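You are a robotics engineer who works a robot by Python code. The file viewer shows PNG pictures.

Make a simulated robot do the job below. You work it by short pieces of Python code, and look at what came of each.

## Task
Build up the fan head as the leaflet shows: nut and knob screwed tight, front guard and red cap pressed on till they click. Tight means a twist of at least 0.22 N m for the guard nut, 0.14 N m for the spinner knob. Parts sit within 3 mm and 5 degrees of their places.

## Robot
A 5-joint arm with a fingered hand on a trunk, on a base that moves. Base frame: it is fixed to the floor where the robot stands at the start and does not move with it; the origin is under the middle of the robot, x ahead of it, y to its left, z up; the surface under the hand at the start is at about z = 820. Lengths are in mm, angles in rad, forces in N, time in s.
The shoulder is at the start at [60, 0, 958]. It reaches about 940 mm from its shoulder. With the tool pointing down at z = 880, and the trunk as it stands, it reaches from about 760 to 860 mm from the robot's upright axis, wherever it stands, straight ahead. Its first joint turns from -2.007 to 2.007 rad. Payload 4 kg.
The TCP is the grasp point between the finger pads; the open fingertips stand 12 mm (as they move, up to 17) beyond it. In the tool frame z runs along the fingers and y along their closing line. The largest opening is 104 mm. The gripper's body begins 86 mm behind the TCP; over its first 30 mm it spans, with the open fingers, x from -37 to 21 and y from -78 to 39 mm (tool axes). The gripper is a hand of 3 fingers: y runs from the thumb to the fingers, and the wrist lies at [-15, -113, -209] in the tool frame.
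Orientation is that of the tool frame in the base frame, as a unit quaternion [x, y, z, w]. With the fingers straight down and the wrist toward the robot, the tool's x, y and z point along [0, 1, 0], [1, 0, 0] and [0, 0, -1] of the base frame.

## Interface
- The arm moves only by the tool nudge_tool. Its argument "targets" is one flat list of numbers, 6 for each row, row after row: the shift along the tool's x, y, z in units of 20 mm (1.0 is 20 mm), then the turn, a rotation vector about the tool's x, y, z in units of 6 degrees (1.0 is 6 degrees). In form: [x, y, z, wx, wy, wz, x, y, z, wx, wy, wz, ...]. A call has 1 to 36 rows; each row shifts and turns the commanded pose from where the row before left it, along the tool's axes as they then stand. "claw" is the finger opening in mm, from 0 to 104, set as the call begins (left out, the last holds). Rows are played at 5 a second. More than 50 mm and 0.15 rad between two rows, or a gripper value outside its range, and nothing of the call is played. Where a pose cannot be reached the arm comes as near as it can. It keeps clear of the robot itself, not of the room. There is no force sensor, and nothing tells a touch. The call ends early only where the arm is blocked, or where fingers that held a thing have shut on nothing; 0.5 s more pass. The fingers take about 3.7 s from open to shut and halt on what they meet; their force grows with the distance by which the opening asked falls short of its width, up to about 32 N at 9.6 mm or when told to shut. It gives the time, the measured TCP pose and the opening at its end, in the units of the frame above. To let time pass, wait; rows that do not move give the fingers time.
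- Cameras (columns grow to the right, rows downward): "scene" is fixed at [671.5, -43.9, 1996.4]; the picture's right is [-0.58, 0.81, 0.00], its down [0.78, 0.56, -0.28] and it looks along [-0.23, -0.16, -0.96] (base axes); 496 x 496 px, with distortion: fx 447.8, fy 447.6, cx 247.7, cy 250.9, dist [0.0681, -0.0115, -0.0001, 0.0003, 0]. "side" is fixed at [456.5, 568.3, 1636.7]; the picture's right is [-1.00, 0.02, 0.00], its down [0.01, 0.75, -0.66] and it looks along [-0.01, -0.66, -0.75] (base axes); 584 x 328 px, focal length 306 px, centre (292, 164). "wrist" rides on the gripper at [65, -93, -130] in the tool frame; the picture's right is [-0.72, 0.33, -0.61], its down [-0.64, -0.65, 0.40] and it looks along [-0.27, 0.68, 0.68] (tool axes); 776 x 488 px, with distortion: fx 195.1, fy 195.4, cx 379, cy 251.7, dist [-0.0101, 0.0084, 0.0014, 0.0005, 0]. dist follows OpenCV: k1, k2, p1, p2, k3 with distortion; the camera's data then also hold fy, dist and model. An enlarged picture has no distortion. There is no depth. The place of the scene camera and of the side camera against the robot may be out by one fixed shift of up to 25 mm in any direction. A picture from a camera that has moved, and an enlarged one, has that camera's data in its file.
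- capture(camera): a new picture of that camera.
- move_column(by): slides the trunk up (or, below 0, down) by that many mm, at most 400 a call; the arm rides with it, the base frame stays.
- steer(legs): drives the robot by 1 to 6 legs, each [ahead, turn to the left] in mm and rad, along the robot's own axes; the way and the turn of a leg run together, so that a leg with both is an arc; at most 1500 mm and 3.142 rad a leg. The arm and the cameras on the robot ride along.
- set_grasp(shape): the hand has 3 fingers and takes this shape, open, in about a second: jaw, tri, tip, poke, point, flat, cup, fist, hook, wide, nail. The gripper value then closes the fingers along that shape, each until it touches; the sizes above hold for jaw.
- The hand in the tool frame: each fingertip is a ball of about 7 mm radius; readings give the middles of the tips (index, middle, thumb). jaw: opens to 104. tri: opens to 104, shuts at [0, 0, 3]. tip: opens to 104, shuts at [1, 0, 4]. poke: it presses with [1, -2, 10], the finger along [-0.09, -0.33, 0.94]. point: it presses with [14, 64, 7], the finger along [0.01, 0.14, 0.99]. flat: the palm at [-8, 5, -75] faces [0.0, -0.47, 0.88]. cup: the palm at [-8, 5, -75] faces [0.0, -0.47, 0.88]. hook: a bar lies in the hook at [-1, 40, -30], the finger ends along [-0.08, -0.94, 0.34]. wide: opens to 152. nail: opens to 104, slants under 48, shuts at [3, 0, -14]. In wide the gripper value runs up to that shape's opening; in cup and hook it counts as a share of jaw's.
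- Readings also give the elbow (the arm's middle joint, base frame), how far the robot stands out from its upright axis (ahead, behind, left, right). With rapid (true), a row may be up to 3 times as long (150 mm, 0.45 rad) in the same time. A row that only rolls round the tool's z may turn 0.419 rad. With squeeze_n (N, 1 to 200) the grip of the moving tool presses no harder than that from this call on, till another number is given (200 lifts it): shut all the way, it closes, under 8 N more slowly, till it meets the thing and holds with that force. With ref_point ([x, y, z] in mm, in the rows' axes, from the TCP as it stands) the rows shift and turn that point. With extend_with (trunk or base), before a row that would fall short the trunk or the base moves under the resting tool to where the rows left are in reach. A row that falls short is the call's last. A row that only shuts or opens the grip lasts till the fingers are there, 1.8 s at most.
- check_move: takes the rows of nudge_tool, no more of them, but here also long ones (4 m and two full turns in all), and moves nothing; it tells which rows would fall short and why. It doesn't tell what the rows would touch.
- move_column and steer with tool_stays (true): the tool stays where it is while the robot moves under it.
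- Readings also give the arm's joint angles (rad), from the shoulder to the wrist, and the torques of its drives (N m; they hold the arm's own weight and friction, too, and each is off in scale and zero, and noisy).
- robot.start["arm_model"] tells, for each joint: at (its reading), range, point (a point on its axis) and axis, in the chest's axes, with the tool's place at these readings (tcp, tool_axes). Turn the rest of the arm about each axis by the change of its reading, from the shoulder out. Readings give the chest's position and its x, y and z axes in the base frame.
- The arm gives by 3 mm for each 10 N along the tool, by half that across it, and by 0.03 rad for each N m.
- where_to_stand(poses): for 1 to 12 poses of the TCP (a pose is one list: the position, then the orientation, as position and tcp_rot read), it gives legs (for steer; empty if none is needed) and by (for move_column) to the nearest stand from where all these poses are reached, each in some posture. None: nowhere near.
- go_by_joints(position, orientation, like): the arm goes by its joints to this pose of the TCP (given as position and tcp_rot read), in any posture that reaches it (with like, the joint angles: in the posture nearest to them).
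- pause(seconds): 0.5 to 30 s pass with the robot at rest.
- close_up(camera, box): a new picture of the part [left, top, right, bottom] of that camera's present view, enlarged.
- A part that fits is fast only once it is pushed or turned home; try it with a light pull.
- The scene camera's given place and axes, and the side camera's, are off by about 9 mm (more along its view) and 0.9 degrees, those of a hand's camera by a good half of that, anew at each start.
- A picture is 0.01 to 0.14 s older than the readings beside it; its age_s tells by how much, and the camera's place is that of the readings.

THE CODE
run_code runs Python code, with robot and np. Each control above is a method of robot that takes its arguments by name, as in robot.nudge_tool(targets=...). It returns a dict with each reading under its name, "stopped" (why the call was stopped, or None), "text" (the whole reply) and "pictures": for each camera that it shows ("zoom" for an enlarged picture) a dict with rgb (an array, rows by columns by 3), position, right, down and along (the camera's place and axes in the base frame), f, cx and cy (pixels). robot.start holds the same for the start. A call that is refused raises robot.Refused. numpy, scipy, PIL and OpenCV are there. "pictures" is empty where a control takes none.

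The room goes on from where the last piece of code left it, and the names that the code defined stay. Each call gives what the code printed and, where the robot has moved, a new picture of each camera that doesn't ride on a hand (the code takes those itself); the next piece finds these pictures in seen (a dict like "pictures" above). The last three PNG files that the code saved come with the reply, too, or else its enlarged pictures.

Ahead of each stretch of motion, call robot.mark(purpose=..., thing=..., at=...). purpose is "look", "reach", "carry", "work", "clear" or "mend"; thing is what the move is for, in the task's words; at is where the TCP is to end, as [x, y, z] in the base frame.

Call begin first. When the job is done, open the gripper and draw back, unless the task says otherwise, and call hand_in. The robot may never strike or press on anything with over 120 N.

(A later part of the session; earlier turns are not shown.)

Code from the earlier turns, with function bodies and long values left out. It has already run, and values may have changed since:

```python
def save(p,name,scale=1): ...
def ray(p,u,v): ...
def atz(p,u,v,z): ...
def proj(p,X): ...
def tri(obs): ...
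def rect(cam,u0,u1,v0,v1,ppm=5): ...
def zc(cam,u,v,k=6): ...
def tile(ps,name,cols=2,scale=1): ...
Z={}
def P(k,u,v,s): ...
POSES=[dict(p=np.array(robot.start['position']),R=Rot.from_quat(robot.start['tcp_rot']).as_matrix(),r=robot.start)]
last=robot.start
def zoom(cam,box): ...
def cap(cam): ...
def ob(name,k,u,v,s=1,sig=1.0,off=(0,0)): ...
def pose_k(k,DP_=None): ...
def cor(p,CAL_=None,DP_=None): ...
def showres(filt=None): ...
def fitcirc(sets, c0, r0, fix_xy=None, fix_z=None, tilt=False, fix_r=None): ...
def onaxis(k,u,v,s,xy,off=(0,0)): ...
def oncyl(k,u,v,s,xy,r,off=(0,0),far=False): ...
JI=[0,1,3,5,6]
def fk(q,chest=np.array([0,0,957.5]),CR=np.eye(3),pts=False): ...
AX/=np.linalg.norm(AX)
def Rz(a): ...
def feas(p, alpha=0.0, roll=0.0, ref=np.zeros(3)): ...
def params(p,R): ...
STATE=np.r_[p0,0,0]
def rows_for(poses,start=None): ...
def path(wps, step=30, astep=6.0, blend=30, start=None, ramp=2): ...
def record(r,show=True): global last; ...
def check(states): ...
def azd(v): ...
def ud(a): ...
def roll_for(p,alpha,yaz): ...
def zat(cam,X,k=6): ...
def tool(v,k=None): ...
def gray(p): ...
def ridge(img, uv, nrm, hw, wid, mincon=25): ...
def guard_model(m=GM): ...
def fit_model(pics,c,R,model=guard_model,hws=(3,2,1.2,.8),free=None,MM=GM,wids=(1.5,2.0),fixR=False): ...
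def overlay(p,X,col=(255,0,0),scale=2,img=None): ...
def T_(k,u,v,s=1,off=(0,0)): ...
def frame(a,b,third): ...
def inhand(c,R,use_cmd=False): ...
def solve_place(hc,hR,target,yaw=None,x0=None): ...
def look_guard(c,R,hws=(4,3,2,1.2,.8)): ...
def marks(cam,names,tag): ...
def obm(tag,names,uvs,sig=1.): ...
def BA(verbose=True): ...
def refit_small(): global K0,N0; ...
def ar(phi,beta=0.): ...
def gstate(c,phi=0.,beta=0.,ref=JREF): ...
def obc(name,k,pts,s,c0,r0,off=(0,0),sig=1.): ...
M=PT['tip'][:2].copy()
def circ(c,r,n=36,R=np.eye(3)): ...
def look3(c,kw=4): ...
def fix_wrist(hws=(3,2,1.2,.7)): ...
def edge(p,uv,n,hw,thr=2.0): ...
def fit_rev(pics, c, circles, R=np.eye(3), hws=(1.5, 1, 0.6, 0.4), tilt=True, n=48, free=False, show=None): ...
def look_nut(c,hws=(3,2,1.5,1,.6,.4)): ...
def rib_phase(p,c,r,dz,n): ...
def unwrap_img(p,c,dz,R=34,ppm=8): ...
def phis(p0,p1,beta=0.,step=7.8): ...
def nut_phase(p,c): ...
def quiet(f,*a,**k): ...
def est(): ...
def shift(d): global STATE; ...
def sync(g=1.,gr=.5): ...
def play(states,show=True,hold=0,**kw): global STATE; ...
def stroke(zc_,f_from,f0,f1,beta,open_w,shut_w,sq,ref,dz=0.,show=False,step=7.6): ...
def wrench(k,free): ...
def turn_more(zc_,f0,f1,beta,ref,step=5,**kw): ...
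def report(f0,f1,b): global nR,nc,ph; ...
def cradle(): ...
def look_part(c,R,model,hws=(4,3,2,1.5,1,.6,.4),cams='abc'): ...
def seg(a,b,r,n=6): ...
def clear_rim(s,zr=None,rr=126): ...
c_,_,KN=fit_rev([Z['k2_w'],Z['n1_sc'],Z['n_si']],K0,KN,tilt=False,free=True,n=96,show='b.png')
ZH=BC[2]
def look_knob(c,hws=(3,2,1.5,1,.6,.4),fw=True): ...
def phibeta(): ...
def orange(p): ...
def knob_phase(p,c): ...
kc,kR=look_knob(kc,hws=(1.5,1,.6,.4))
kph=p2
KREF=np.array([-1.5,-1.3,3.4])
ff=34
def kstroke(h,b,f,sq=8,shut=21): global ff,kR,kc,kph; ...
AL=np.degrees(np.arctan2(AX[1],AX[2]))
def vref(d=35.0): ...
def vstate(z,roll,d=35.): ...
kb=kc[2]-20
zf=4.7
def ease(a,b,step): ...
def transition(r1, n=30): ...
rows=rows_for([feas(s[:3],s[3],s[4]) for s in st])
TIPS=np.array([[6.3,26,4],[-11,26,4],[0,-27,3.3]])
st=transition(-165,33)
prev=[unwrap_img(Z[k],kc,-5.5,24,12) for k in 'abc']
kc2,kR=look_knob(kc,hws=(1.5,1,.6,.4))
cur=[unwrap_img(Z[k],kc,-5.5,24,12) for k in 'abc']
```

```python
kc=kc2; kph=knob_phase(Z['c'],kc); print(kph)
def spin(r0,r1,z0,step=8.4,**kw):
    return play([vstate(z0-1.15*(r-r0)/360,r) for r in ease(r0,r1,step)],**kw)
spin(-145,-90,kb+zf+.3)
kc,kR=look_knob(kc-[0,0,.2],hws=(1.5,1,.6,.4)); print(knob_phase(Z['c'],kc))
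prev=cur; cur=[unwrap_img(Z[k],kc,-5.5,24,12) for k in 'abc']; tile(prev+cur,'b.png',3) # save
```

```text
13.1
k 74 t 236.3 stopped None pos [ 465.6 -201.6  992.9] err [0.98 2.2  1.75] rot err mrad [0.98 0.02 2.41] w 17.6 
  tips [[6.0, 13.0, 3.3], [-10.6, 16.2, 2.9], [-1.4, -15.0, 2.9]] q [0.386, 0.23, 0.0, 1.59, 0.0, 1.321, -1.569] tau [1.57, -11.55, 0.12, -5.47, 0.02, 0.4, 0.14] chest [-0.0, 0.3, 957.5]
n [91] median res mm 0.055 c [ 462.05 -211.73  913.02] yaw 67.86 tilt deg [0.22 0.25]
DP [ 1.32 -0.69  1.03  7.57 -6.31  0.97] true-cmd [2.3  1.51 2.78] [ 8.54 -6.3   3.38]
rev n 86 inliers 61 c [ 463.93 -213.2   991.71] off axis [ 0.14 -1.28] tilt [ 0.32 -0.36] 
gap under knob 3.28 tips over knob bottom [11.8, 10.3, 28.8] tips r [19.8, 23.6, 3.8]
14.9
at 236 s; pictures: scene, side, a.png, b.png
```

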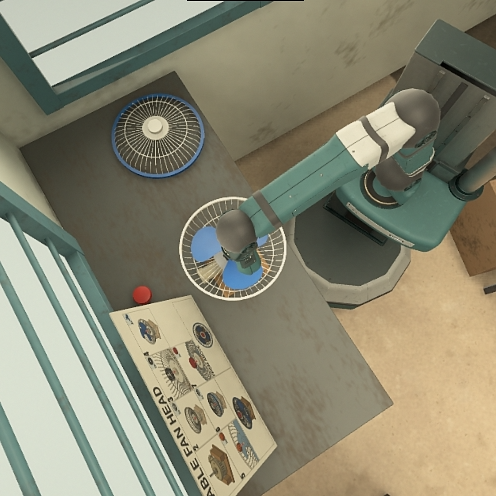

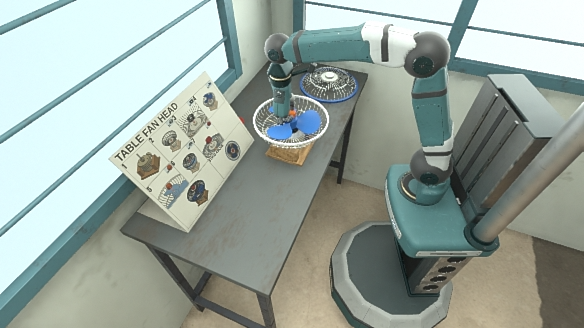

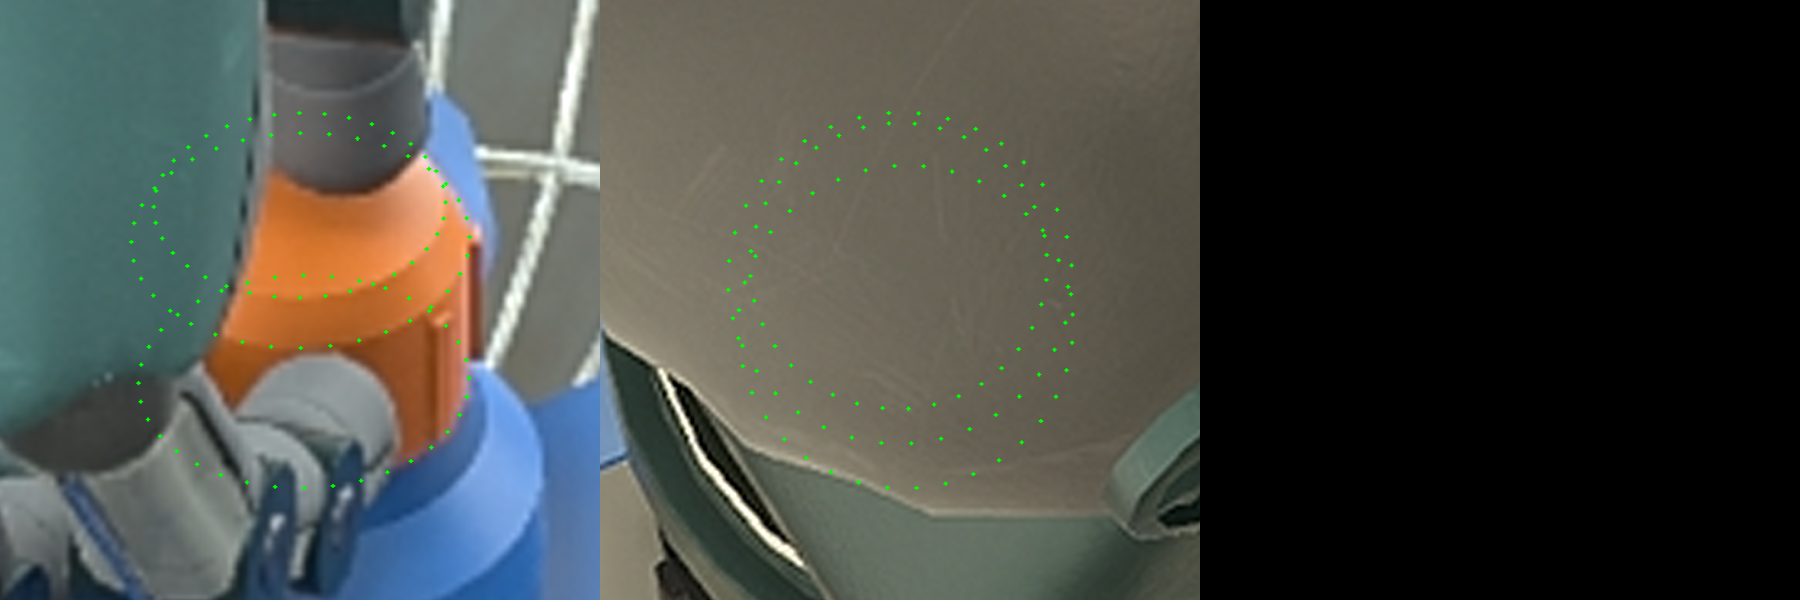

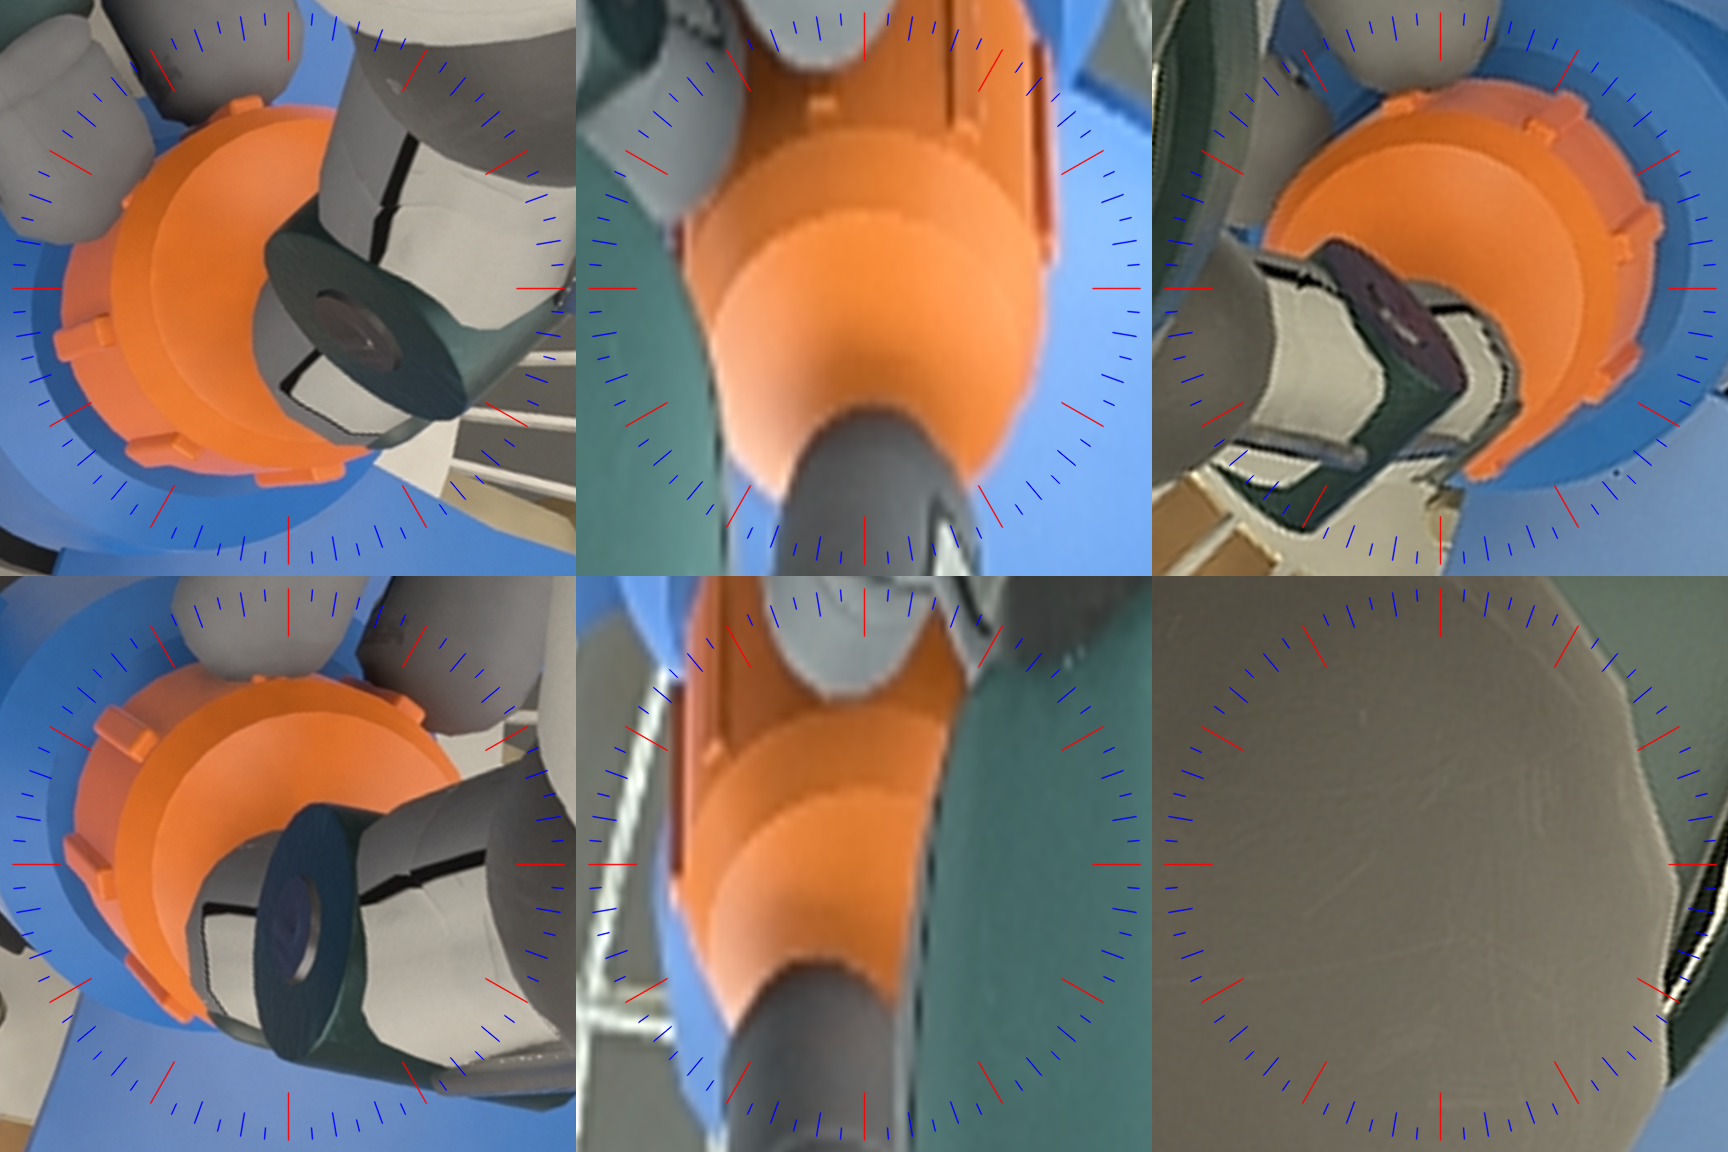

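```python
KXY=np.array([463.93,-212.02])
def knob_z(z0):
    global kc
    fix_wrist(); c=np.r_[KXY,z0]; Z['a']=zat('wrist',c,5);Z['b']=zat('side',c,6);Z['c']=zat('scene',c,6)
    c,R=fit_rev([Z['b']],c,KN,hws=(1.5,1,.6,.4),n=96,tilt=False,show='a.png'); o=cor(Z['b'])['position']; d=c-o
    kc=c+d*(KXY[1]-c[1])/d[1]
    print('gap',round(kc[2]-20.06-ZH,2),'x off',round(kc[0]-KXY[0],2),'tips over knob bottom',[float(round(tool(f)[2]-kc[2]+20,1)) for f in last['fingertips']],'tips r',[float(round(np.linalg.norm(tool(f)[:2]-M),1)) for f in last['fingertips']])
spin(-90,165,kb+zf+.2)
knob_z(991.9); cradle()
prev=cur; cur=[unwrap_img(Z[k],kc,-5.5,24,12) for k in 'abc']; tile(prev+cur,'b.png',3) # save
```

```text
Traceback (most recent call last):
  File "code62", line 9, in <module>
    spin(-90,165,kb+zf+.2)
    ~~~~^^^^^^^^^^^^^^^^^^
  File "code61", line 4, in spin
    return play([vstate(z0-1.15*(r-r0)/360,r) for r in ease(r0,r1,step)],**kw)
  File "code37", line 16, in play
    r=robot.nudge_tool(targets=[float(x) for x in rows.ravel()],**kw)
Refused: row 3 steps farther than a row can; nothing moved
at 236 s; pictures: scene, side
```

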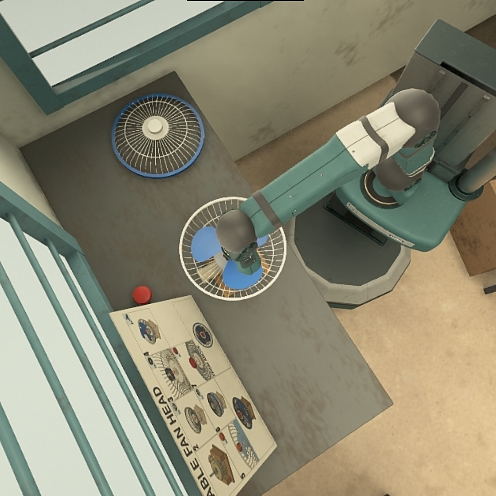

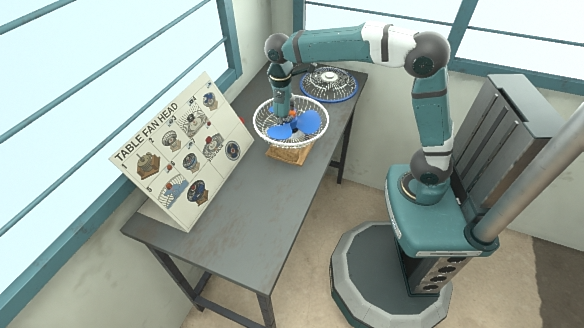

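```python
_r=np.linspace(-172,172,345); _y=-np.degrees(np.unwrap([np.radians(azd(feas([*M,980],AL,r,ref=vref())[1][:,1])) for r in _r]))
def rolls(r0,r1,step=8.45):
    return np.interp(ease(np.interp(r0,_r,_y),np.interp(r1,_r,_y),step),_y,_r)
def spin(r0,r1,z0,**kw):
    return play([vstate(z0-1.2*(r-r0)/360,r) for r in rolls(r0,r1)],**kw)
spin(-90,168,kb+zf+.2)
knob_z(991.9); cradle()
prev=cur; cur=[unwrap_img(Z[k],kc,-5.5,24,12) for k in 'abc']; tile(prev+cur,'b.png',3) # save
```

```text
k 75 t 243.4 stopped None pos [ 454.1 -212.5  991.1] err [-1.52 -0.42  0.74] rot err mrad [-1.76 -5.15 -8.24] w 17.5 
  tips [[6.2, 14.5, 3.1], [-11.0, 15.8, 3.8], [-0.3, -15.9, 3.0]] q [0.475, 0.066, 0.0, 1.799, 0.0, 1.272, 2.939] tau [-1.22, -8.26, 0.13, -5.02, 0.02, -0.12, -0.12] chest [-0.6, 0.1, 957.5]
n [89] median res mm 0.046 c [ 462.51 -214.55  912.54] yaw 67.81 tilt deg [-0.15  0.14]
DP [1.38 2.28 1.43 5.51 0.12 1.95] true-cmd [-0.14  1.86  2.17] [ 3.75 -5.01 -6.3 ]
rev n 155 inliers 128 c [ 463.98 -206.23  996.61] off axis [0.2  5.69] tilt [0. 0.] 
gap 3.5 x off 0.1 tips over knob bottom [9.3, 8.1, 27.8] tips r [19.3, 21.5, 6.0]
cradle corner shifts px [(0.0, 0.0, 0.99), (5.75, -2.0, 0.47), (0.25, 0.0, 0.99)]
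at 243 s; pictures: scene, side, a.png, b.png
```

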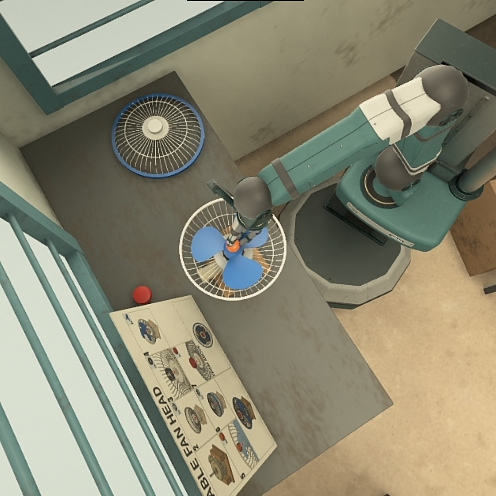

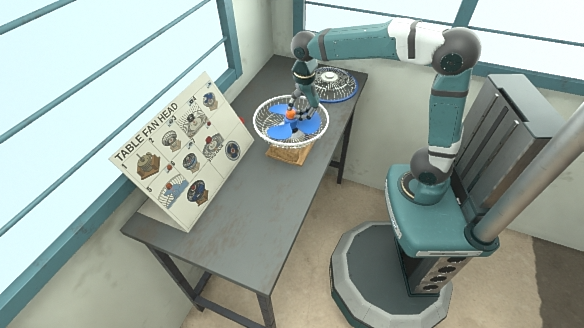

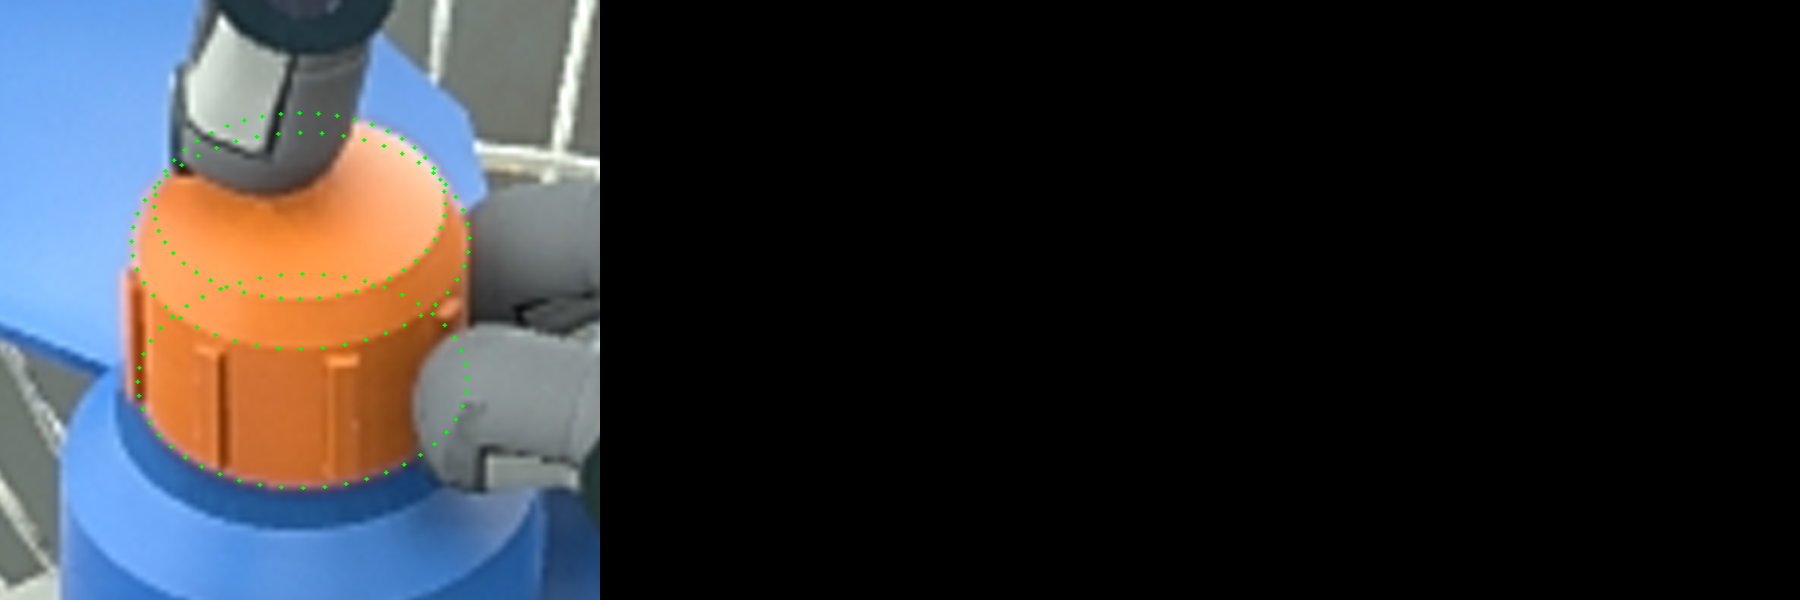

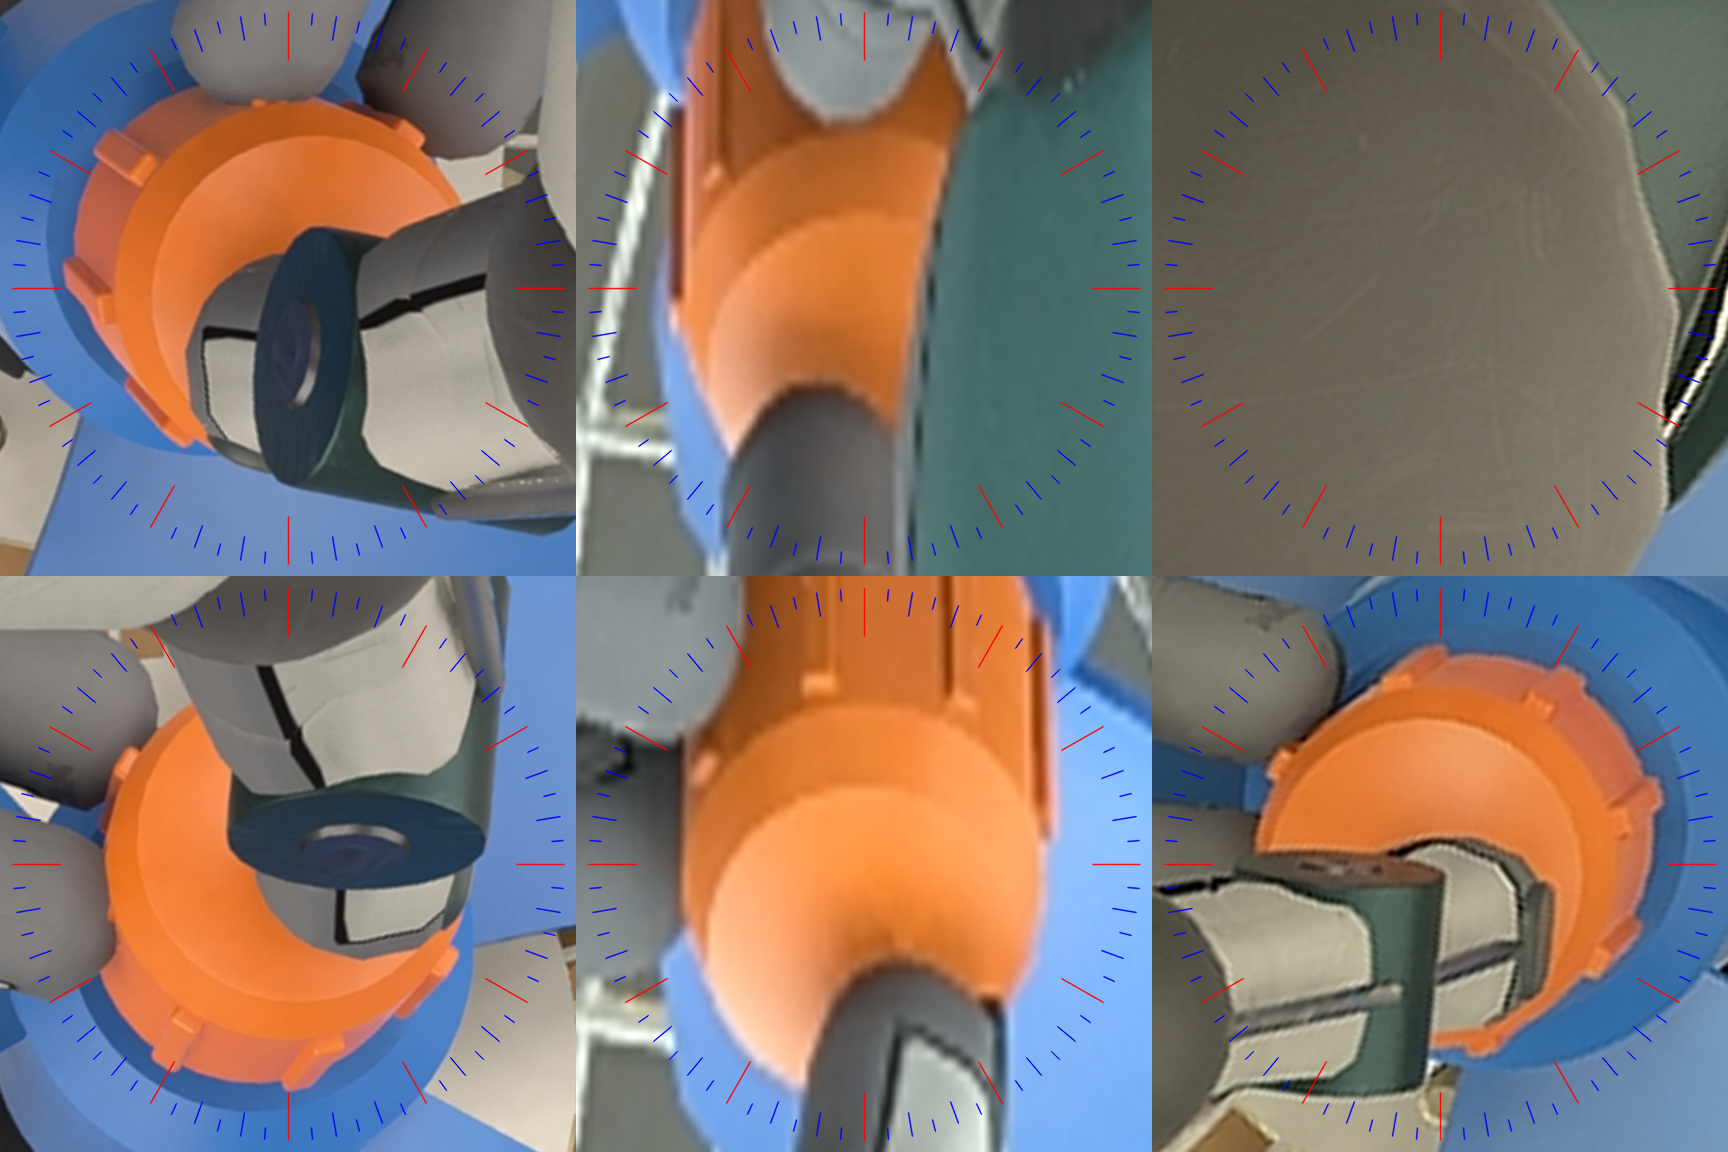

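```python
def vstate(z,roll,d=33.):
    p,R=feas([*M,z],AL,roll,ref=vref(d)); return np.r_[p,AL,roll]
_y=-np.degrees(np.unwrap([np.radians(azd(feas([*M,980],AL,r,ref=vref(33))[1][:,1])) for r in _r]))
def rolls36(r0,sign,total=None):
    v=np.ones(36);v[0]=v[-1]=.7; tot=v.sum()*8.5
    if total is not None:
        n=int(np.ceil(total/8.5+.6)); v=np.ones(n);v[0]=v[-1]=.7; tot=total
    return np.interp(np.interp(r0,_r,_y)+sign*tot*np.cumsum(v)/v.sum(),_y,_r)
def long_stroke(total=None):
    z0=kc[2]-20+5.8
    play([],hold=1,claw=30,show=False)
    rr=rolls36(STATE[4],-1); n=len(rr)
    r=play([vstate(z0+4*min(1,(i+1)/2,(n-1-i)/3),x) for i,x in enumerate(rr)],show=False)
    if r['stopped']: return False
    print('drift',sync(.8,.3))
    play([],hold=1,claw=12.5,squeeze_n=8,show=False)
    r0=STATE[4]; r=play([vstate(z0-1.25*(x-r0)/360,x) for x in rolls36(r0,1,total)])
    knob_z(kc[2]-1); return not r['stopped']
for i in range(2):
    if not long_stroke(): break
prev=cur; cur=[unwrap_img(Z[k],kc,-5.5,24,12) for k in 'abc']; tile(prev+cur,'b.png',3) # save
```

```text
drift [ 0.04  0.79 -2.21]
k 79 t 260.8 stopped None pos [ 453.  -211.7  990.3] err [-1.85  0.17  0.93] rot err mrad [-1.53 -3.38 -3.32] w 16.1 
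  tips [[6.6, 12.1, 2.9], [-12.4, 13.8, 2.6], [0.3, -17.1, 3.1]] q [0.476, 0.065, 0.0, 1.806, 0.0, 1.267, 2.936] tau [-1.47, -8.11, 0.25, -5.47, 0.02, -0.21, -0.13] chest [-0.2, 0.1, 958.6]
n [89] median res mm 0.061 c [ 464.1  -213.74  913.17] yaw 67.75 tilt deg [-0.23  0.22]
DP [-0.11  1.35  0.81  6.98  1.48  2.92] true-cmd [-1.96  1.52  1.74] [ 5.46 -1.88 -0.41]
rev n 159 inliers 137 c [ 464.03 -206.49  995.39] off axis [0.25 5.43] tilt [-0.  0.] 
gap 2.48 x off 0.15 tips over knob bottom [10.6, 9.9, 28.0] tips r [20.4, 23.2, 4.9]
drift [ 0.9   0.32 -2.41]
k 83 t 278.4 stopped None pos [ 453.2 -212.3  988.4] err [-1.65 -0.43  0.04] rot err mrad [-0.28 -0.84 -6.1 ] w 18.1 
  tips [[5.3, 10.7, 4.4], [-10.5, 13.9, 3.3], [1.0, -17.6, 1.8]] q [0.476, 0.066, 0.0, 1.808, 0.0, 1.269, 2.941] tau [-1.99, -9.81, 0.03, -6.47, 0.02, -0.45, -0.2] chest [-1.0, -0.1, 958.0]
n [90] median res mm 0.046 c [ 462.41 -213.65  913.  ] yaw 67.86 tilt deg [-0.01  0.14]
DP [ 1.3   1.4   0.95  5.54 -2.21  0.98] true-cmd [-0.35  0.97  0.99] [ 5.27 -3.03 -5.12]
rev n 157 inliers 126 c [ 463.94 -207.3   993.71] off axis [0.16 4.62] tilt [ 0. -0.] 
gap 1.46 x off 0.05 tips over knob bottom [9.5, 8.5, 28.6] tips r [16.5, 20.4, 6.4]
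at 278 s; pictures: scene, side, a.png, b.png
```

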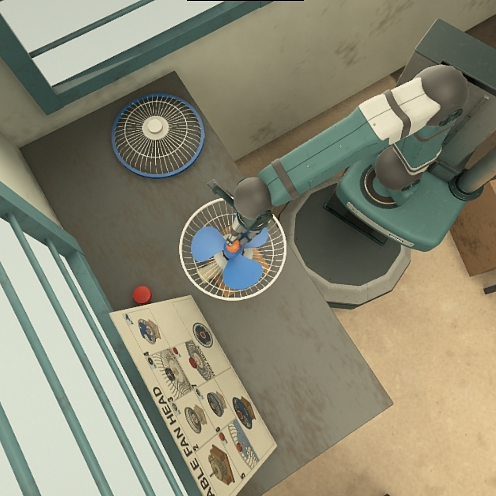

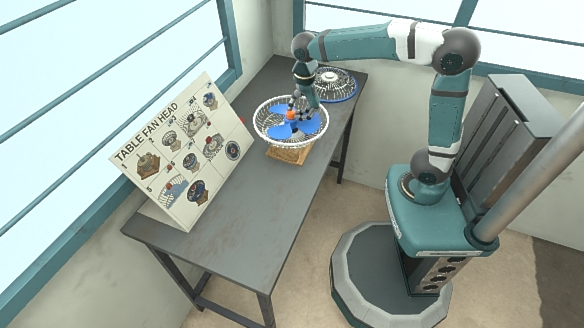

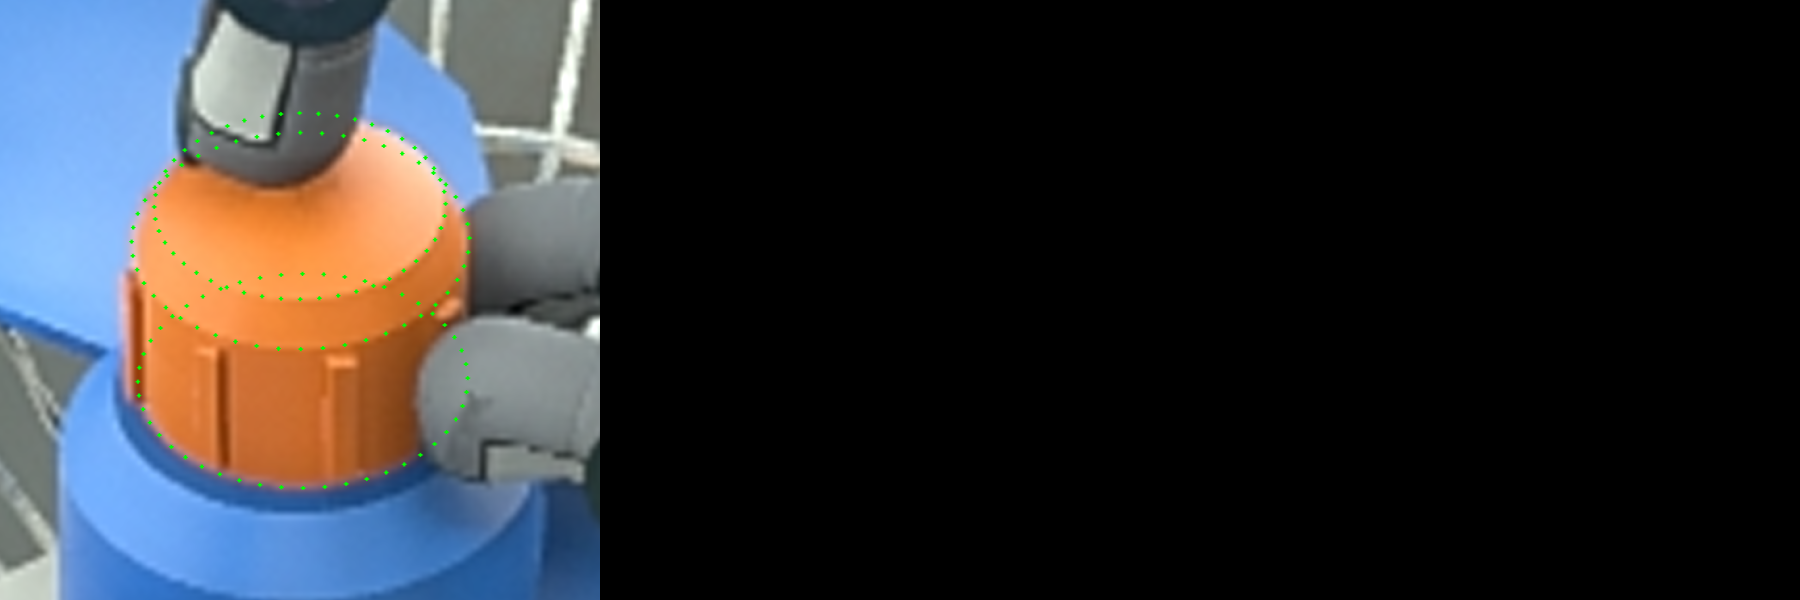

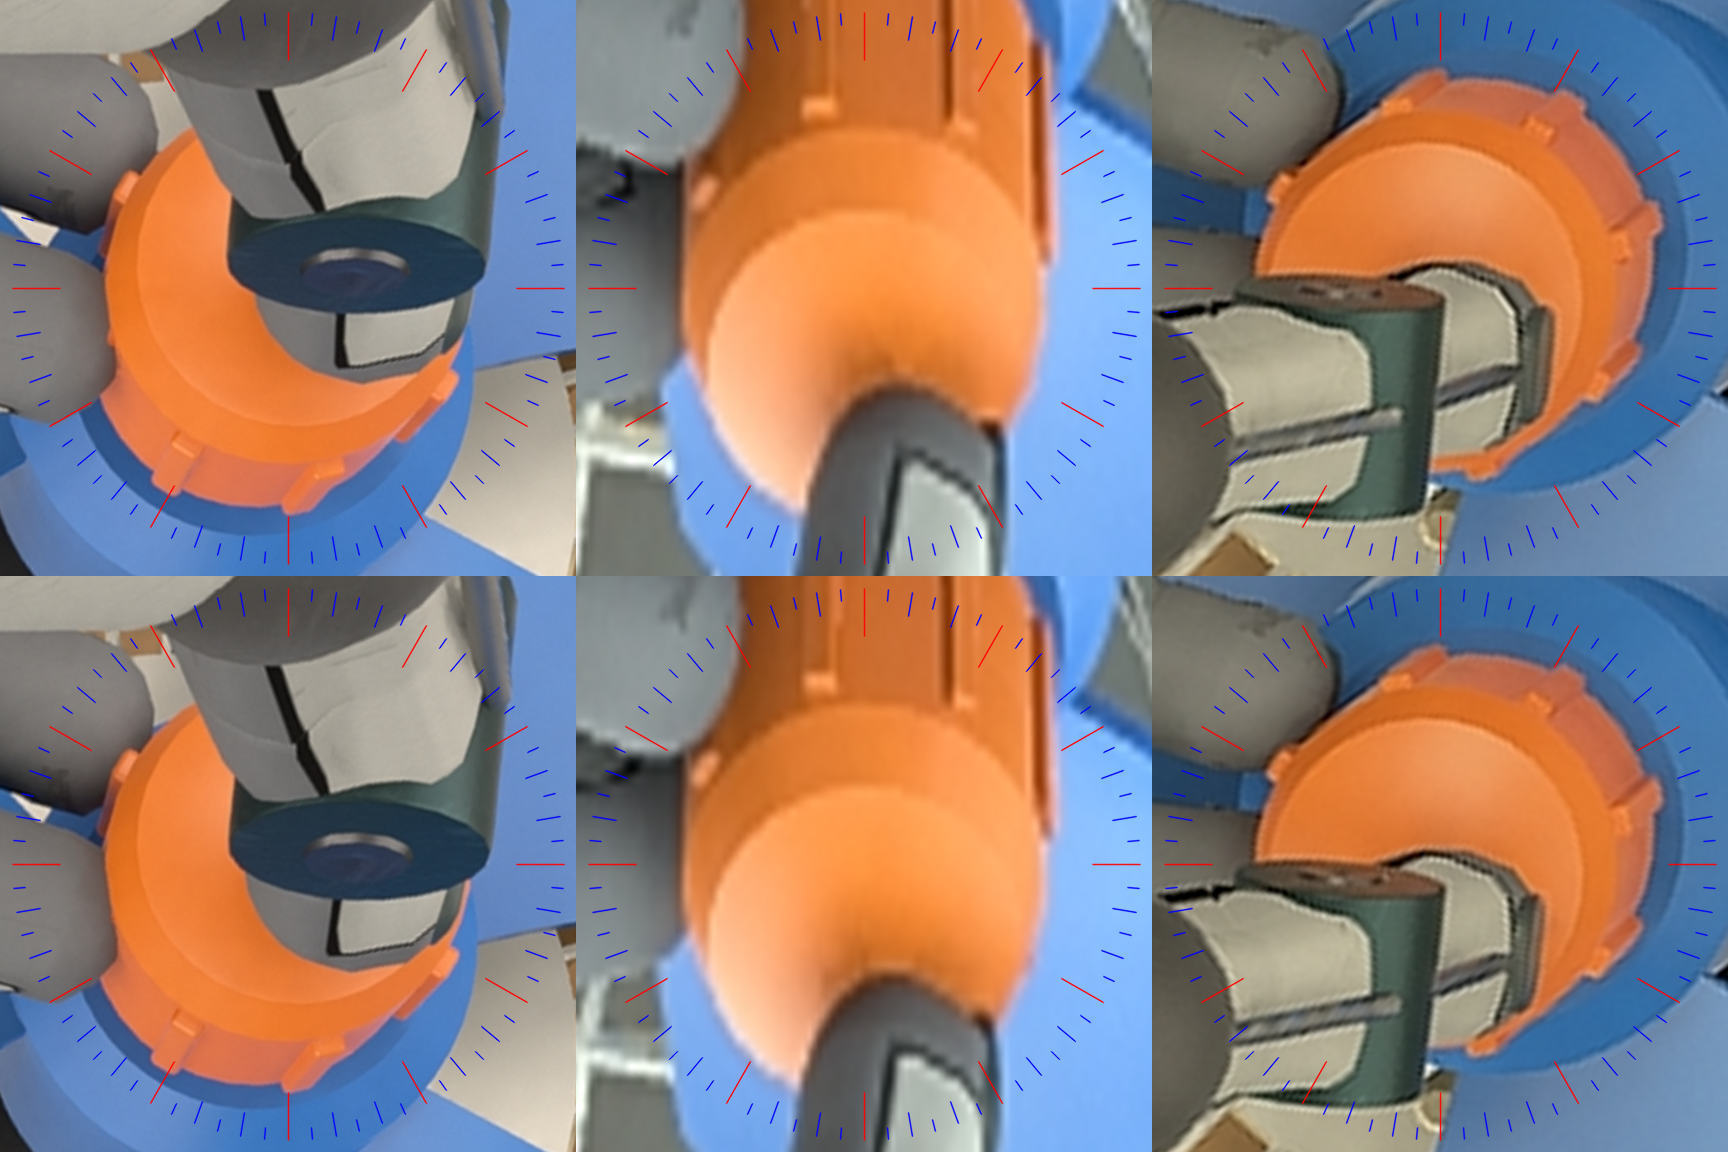

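```python
z0=kc[2]-20+5.8
rr=rolls(STATE[4],-166); n=len(rr); st=[vstate(z0+2*min(1,(i+1)/2)+3*min(1,(i+1)/2,(n-1-i)/3),x) for i,x in enumerate(rr)]; print(n)
play(st[:n-36],hold=1,claw=30,show=False); play(st[n-36:],show=False); print('drift',sync(.8,.3))
rr=rolls(-166,168); st=[vstate(z0-1.25*(x+166)/360,x) for x in rr]; n=len(st)
play(st[:n-36],hold=2,claw=12.5,squeeze_n=8,show=False); play(st[n-36:])
knob_z(kc[2]-1.1); cradle()
prev=cur; cur=[unwrap_img(Z[k],kc,-5.5,24,12) for k in 'abc']; tile(prev+cur,'b.png',3) # save
```

```text
41
drift [ 0.72  0.47 -2.93]
k 87 t 298.3 stopped None pos [ 453.6 -211.9  989.5] err [-1.25 -0.03  2.3 ] rot err mrad [-0.02 -2.22 -2.94] w 15.8 
  tips [[6.0, 11.3, 2.2], [-11.0, 14.2, 3.5], [-0.3, -15.0, 1.7]] q [0.478, 0.065, 0.0, 1.81, 0.0, 1.265, 2.932] tau [0.43, -8.51, 0.11, -4.94, 0.02, 0.07, -0.03] chest [-0.8, -0.5, 957.8]
n [89] median res mm 0.047 c [ 461.51 -212.97  912.22] yaw 67.85 tilt deg [-0.08  0.14]
DP [ 2.29  0.71  1.73  5.5  -0.97  1.13] true-cmd [1.04 0.68 4.03] [ 5.49 -3.19 -1.81]
rev n 156 inliers 122 c [ 463.93 -207.07  992.78] off axis [0.14 4.85] tilt [0. 0.] 
gap 0.33 x off 0.04 tips over knob bottom [13.9, 11.2, 30.2] tips r [17.1, 19.6, 5.3]
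cradle corner shifts px [(0.0, 0.0, 0.99), (5.75, -2.0, 0.47), (0.25, 0.0, 0.99)]
at 298 s; pictures: scene, side, a.png, b.png
```

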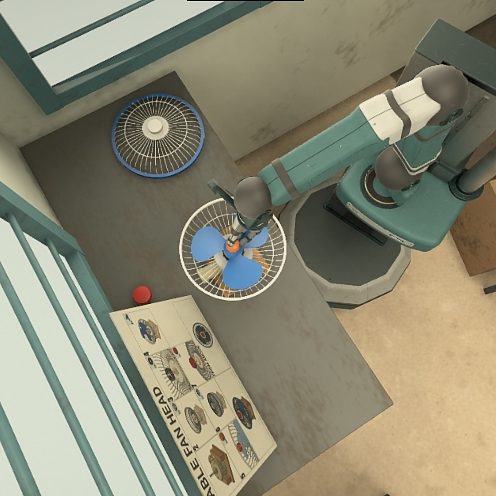

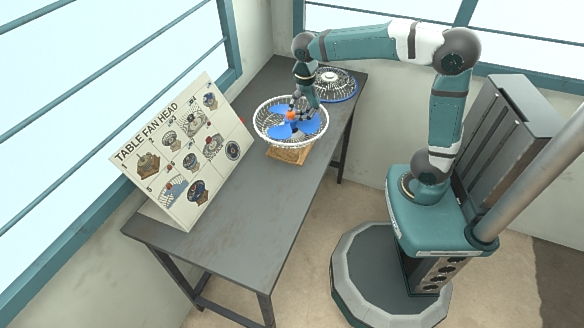

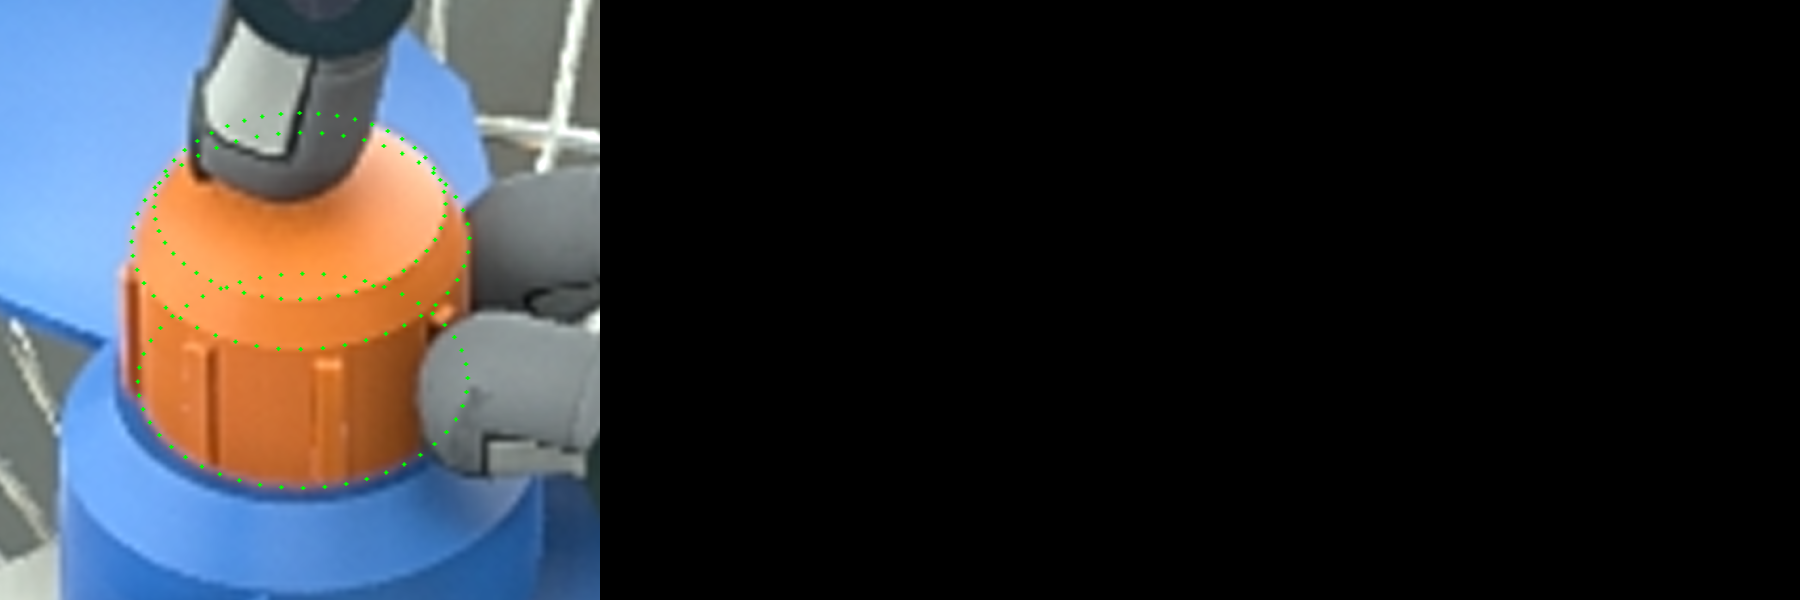

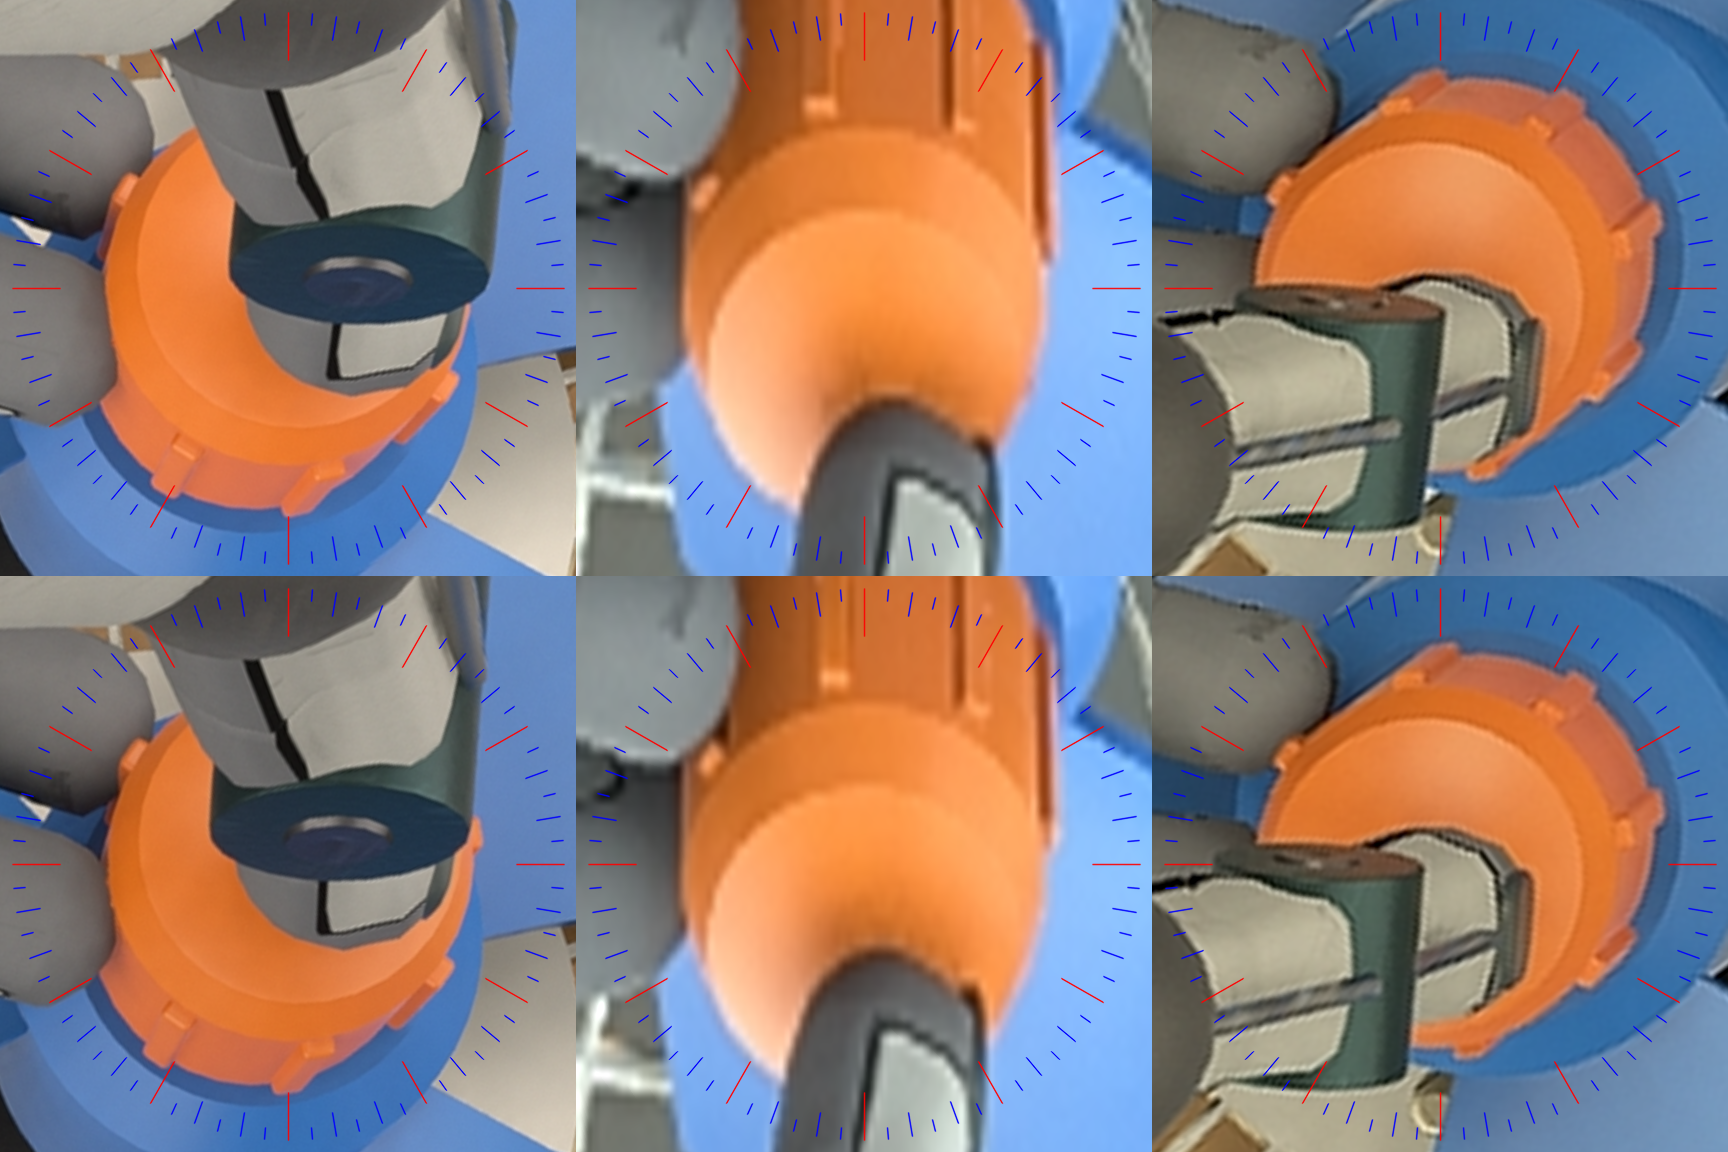

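```python
kb=kc[2]-20; kph=knob_phase(Z['c'],kc); print(kph)
a1,r1,_=ar(-30,1); n=33; v=np.ones(n);v[0]=v[-1]=.5; u=np.cumsum(v)/v.sum(); st=[]
for x in u:
    w_=max(0,(x-.55)/.45); w_=w_*w_*(3-2*w_); al=AL+(a1-AL)*w_; ro=168+(r1-168)*(x-.04*w_)/.96
    ref=vref(33)+(KREF-vref(33))*w_; z=(kb+5.8)*(1-w_)+(kb+11.3)*w_+7*min(1,x/.05,(1-x)/.2)
    st.append(np.r_[feas([*M,z],al,ro,ref=ref)[0],al,ro])
rows=rows_for([feas(s[:3],s[3],s[4]) for s in st]);print(np.linalg.norm(rows[:,3:],axis=1).max()*6)
for s in st[::3]+[st[-1]]:
    p,R=feas(s[:3],s[3],s[4]); X=p+TIPS@R.T; print(np.round(s[3:]),np.linalg.norm(X[:,:2]-M,axis=1),X[:,2]-kb)
play([STATE+[0,0,2,0,0],STATE+[0,0,4,0,0]]+st,claw=38); print(sync(.8,.3))
FREE0=[last['joint torques'][j] for j in JI]
def kreport(f0,f1,b,free):
    global kc,kph
    exp=ar(f0,b)[2]-ar(f1,b)[2]; quiet(knob_z,kc[2]); p2=knob_phase(Z['c'],kc); d=exp+10-(exp+10-(kph-p2))%45; kph=p2
    print('  turned',round(d,1),'of',round(exp,1),'phase',kph,last['joint torques'],last['width'],'F,Mz',wrench(len(POSES)-1,np.array(free)))
turn_more(kb+11.3,-30,-2,1,KREF,hold=1,claw=17,squeeze_n=16)
kreport(-30,-2,1,[.3,-8.2,-7.1,-.58,.085])
prev=cur; cur=[unwrap_img(Z[k],kc,-5.5,24,12) for k in 'abc']; tile(prev+cur,'b.png',3) # save
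```

```text
8.4
8.021955886372465
[ 37. 165.] [28.32 28.35 15.1 ] [ 1.82  1.82 34.27]
[ 37. 144.] [28.32 28.35 15.1 ] [ 6.63  6.63 39.09]
[ 37. 123.] [28.32 28.35 15.1 ] [ 6.63  6.63 39.09]
[ 37. 102.] [28.32 28.35 15.1 ] [ 6.63  6.63 39.09]
[37. 81.] [28.32 28.35 15.1 ] [ 6.63  6.63 39.09]
[37. 61.] [28.32 28.35 15.1 ] [ 6.63  6.63 39.09]
[36. 40.] [28.31 28.33 15.31] [ 6.81  6.71 38.94]
[29. 21.] [28.2  28.18 19.05] [ 9.66  8.78 35.88]
[16.  3.] [28.03 28.28 24.09] [13.92 13.63 28.86]
[  2. -16.] [28.07 28.4  26.08] [14.42 17.06 18.92]
[ -7. -34.] [28.22 28.53 25.8 ] [10.16 16.96 11.95]
[ -8. -45.] [27.97 28.67 25.74] [ 6.4  15.05 11.09]
k 88 t 305.9 stopped None pos [ 462.8 -209.4  982.3] err [-1.86 -0.64  0.07] rot err mrad [ 3.07 -2.07 -5.74] w 36.9 
  tips [[6.0, 25.6, 4.0], [-10.6, 25.2, 4.0], [-0.5, -26.7, 2.7]] q [0.449, -0.173, 0.0, 2.208, 0.0, 0.314, -0.775] tau [0.37, -6.32, 0.01, -7.53, 0.01, -0.57, 0.14] chest [-0.3, -0.5, 957.8]
[-1.16 -0.7   0.14]
gap 0.25 x off 0.02 tips over knob bottom [8.2, 9.3, 10.7] tips r [19.1, 20.3, 19.3]
  turned 16.6 of 31.4 phase 36.8 [0.8, -8.67, -0.14, -6.91, 0.01, -0.41, 0.14] 19.5 F,Mz [-1.42 -0.21  0.56 -0.12]
at 309 s; pictures: scene, side, a.png, b.png
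```

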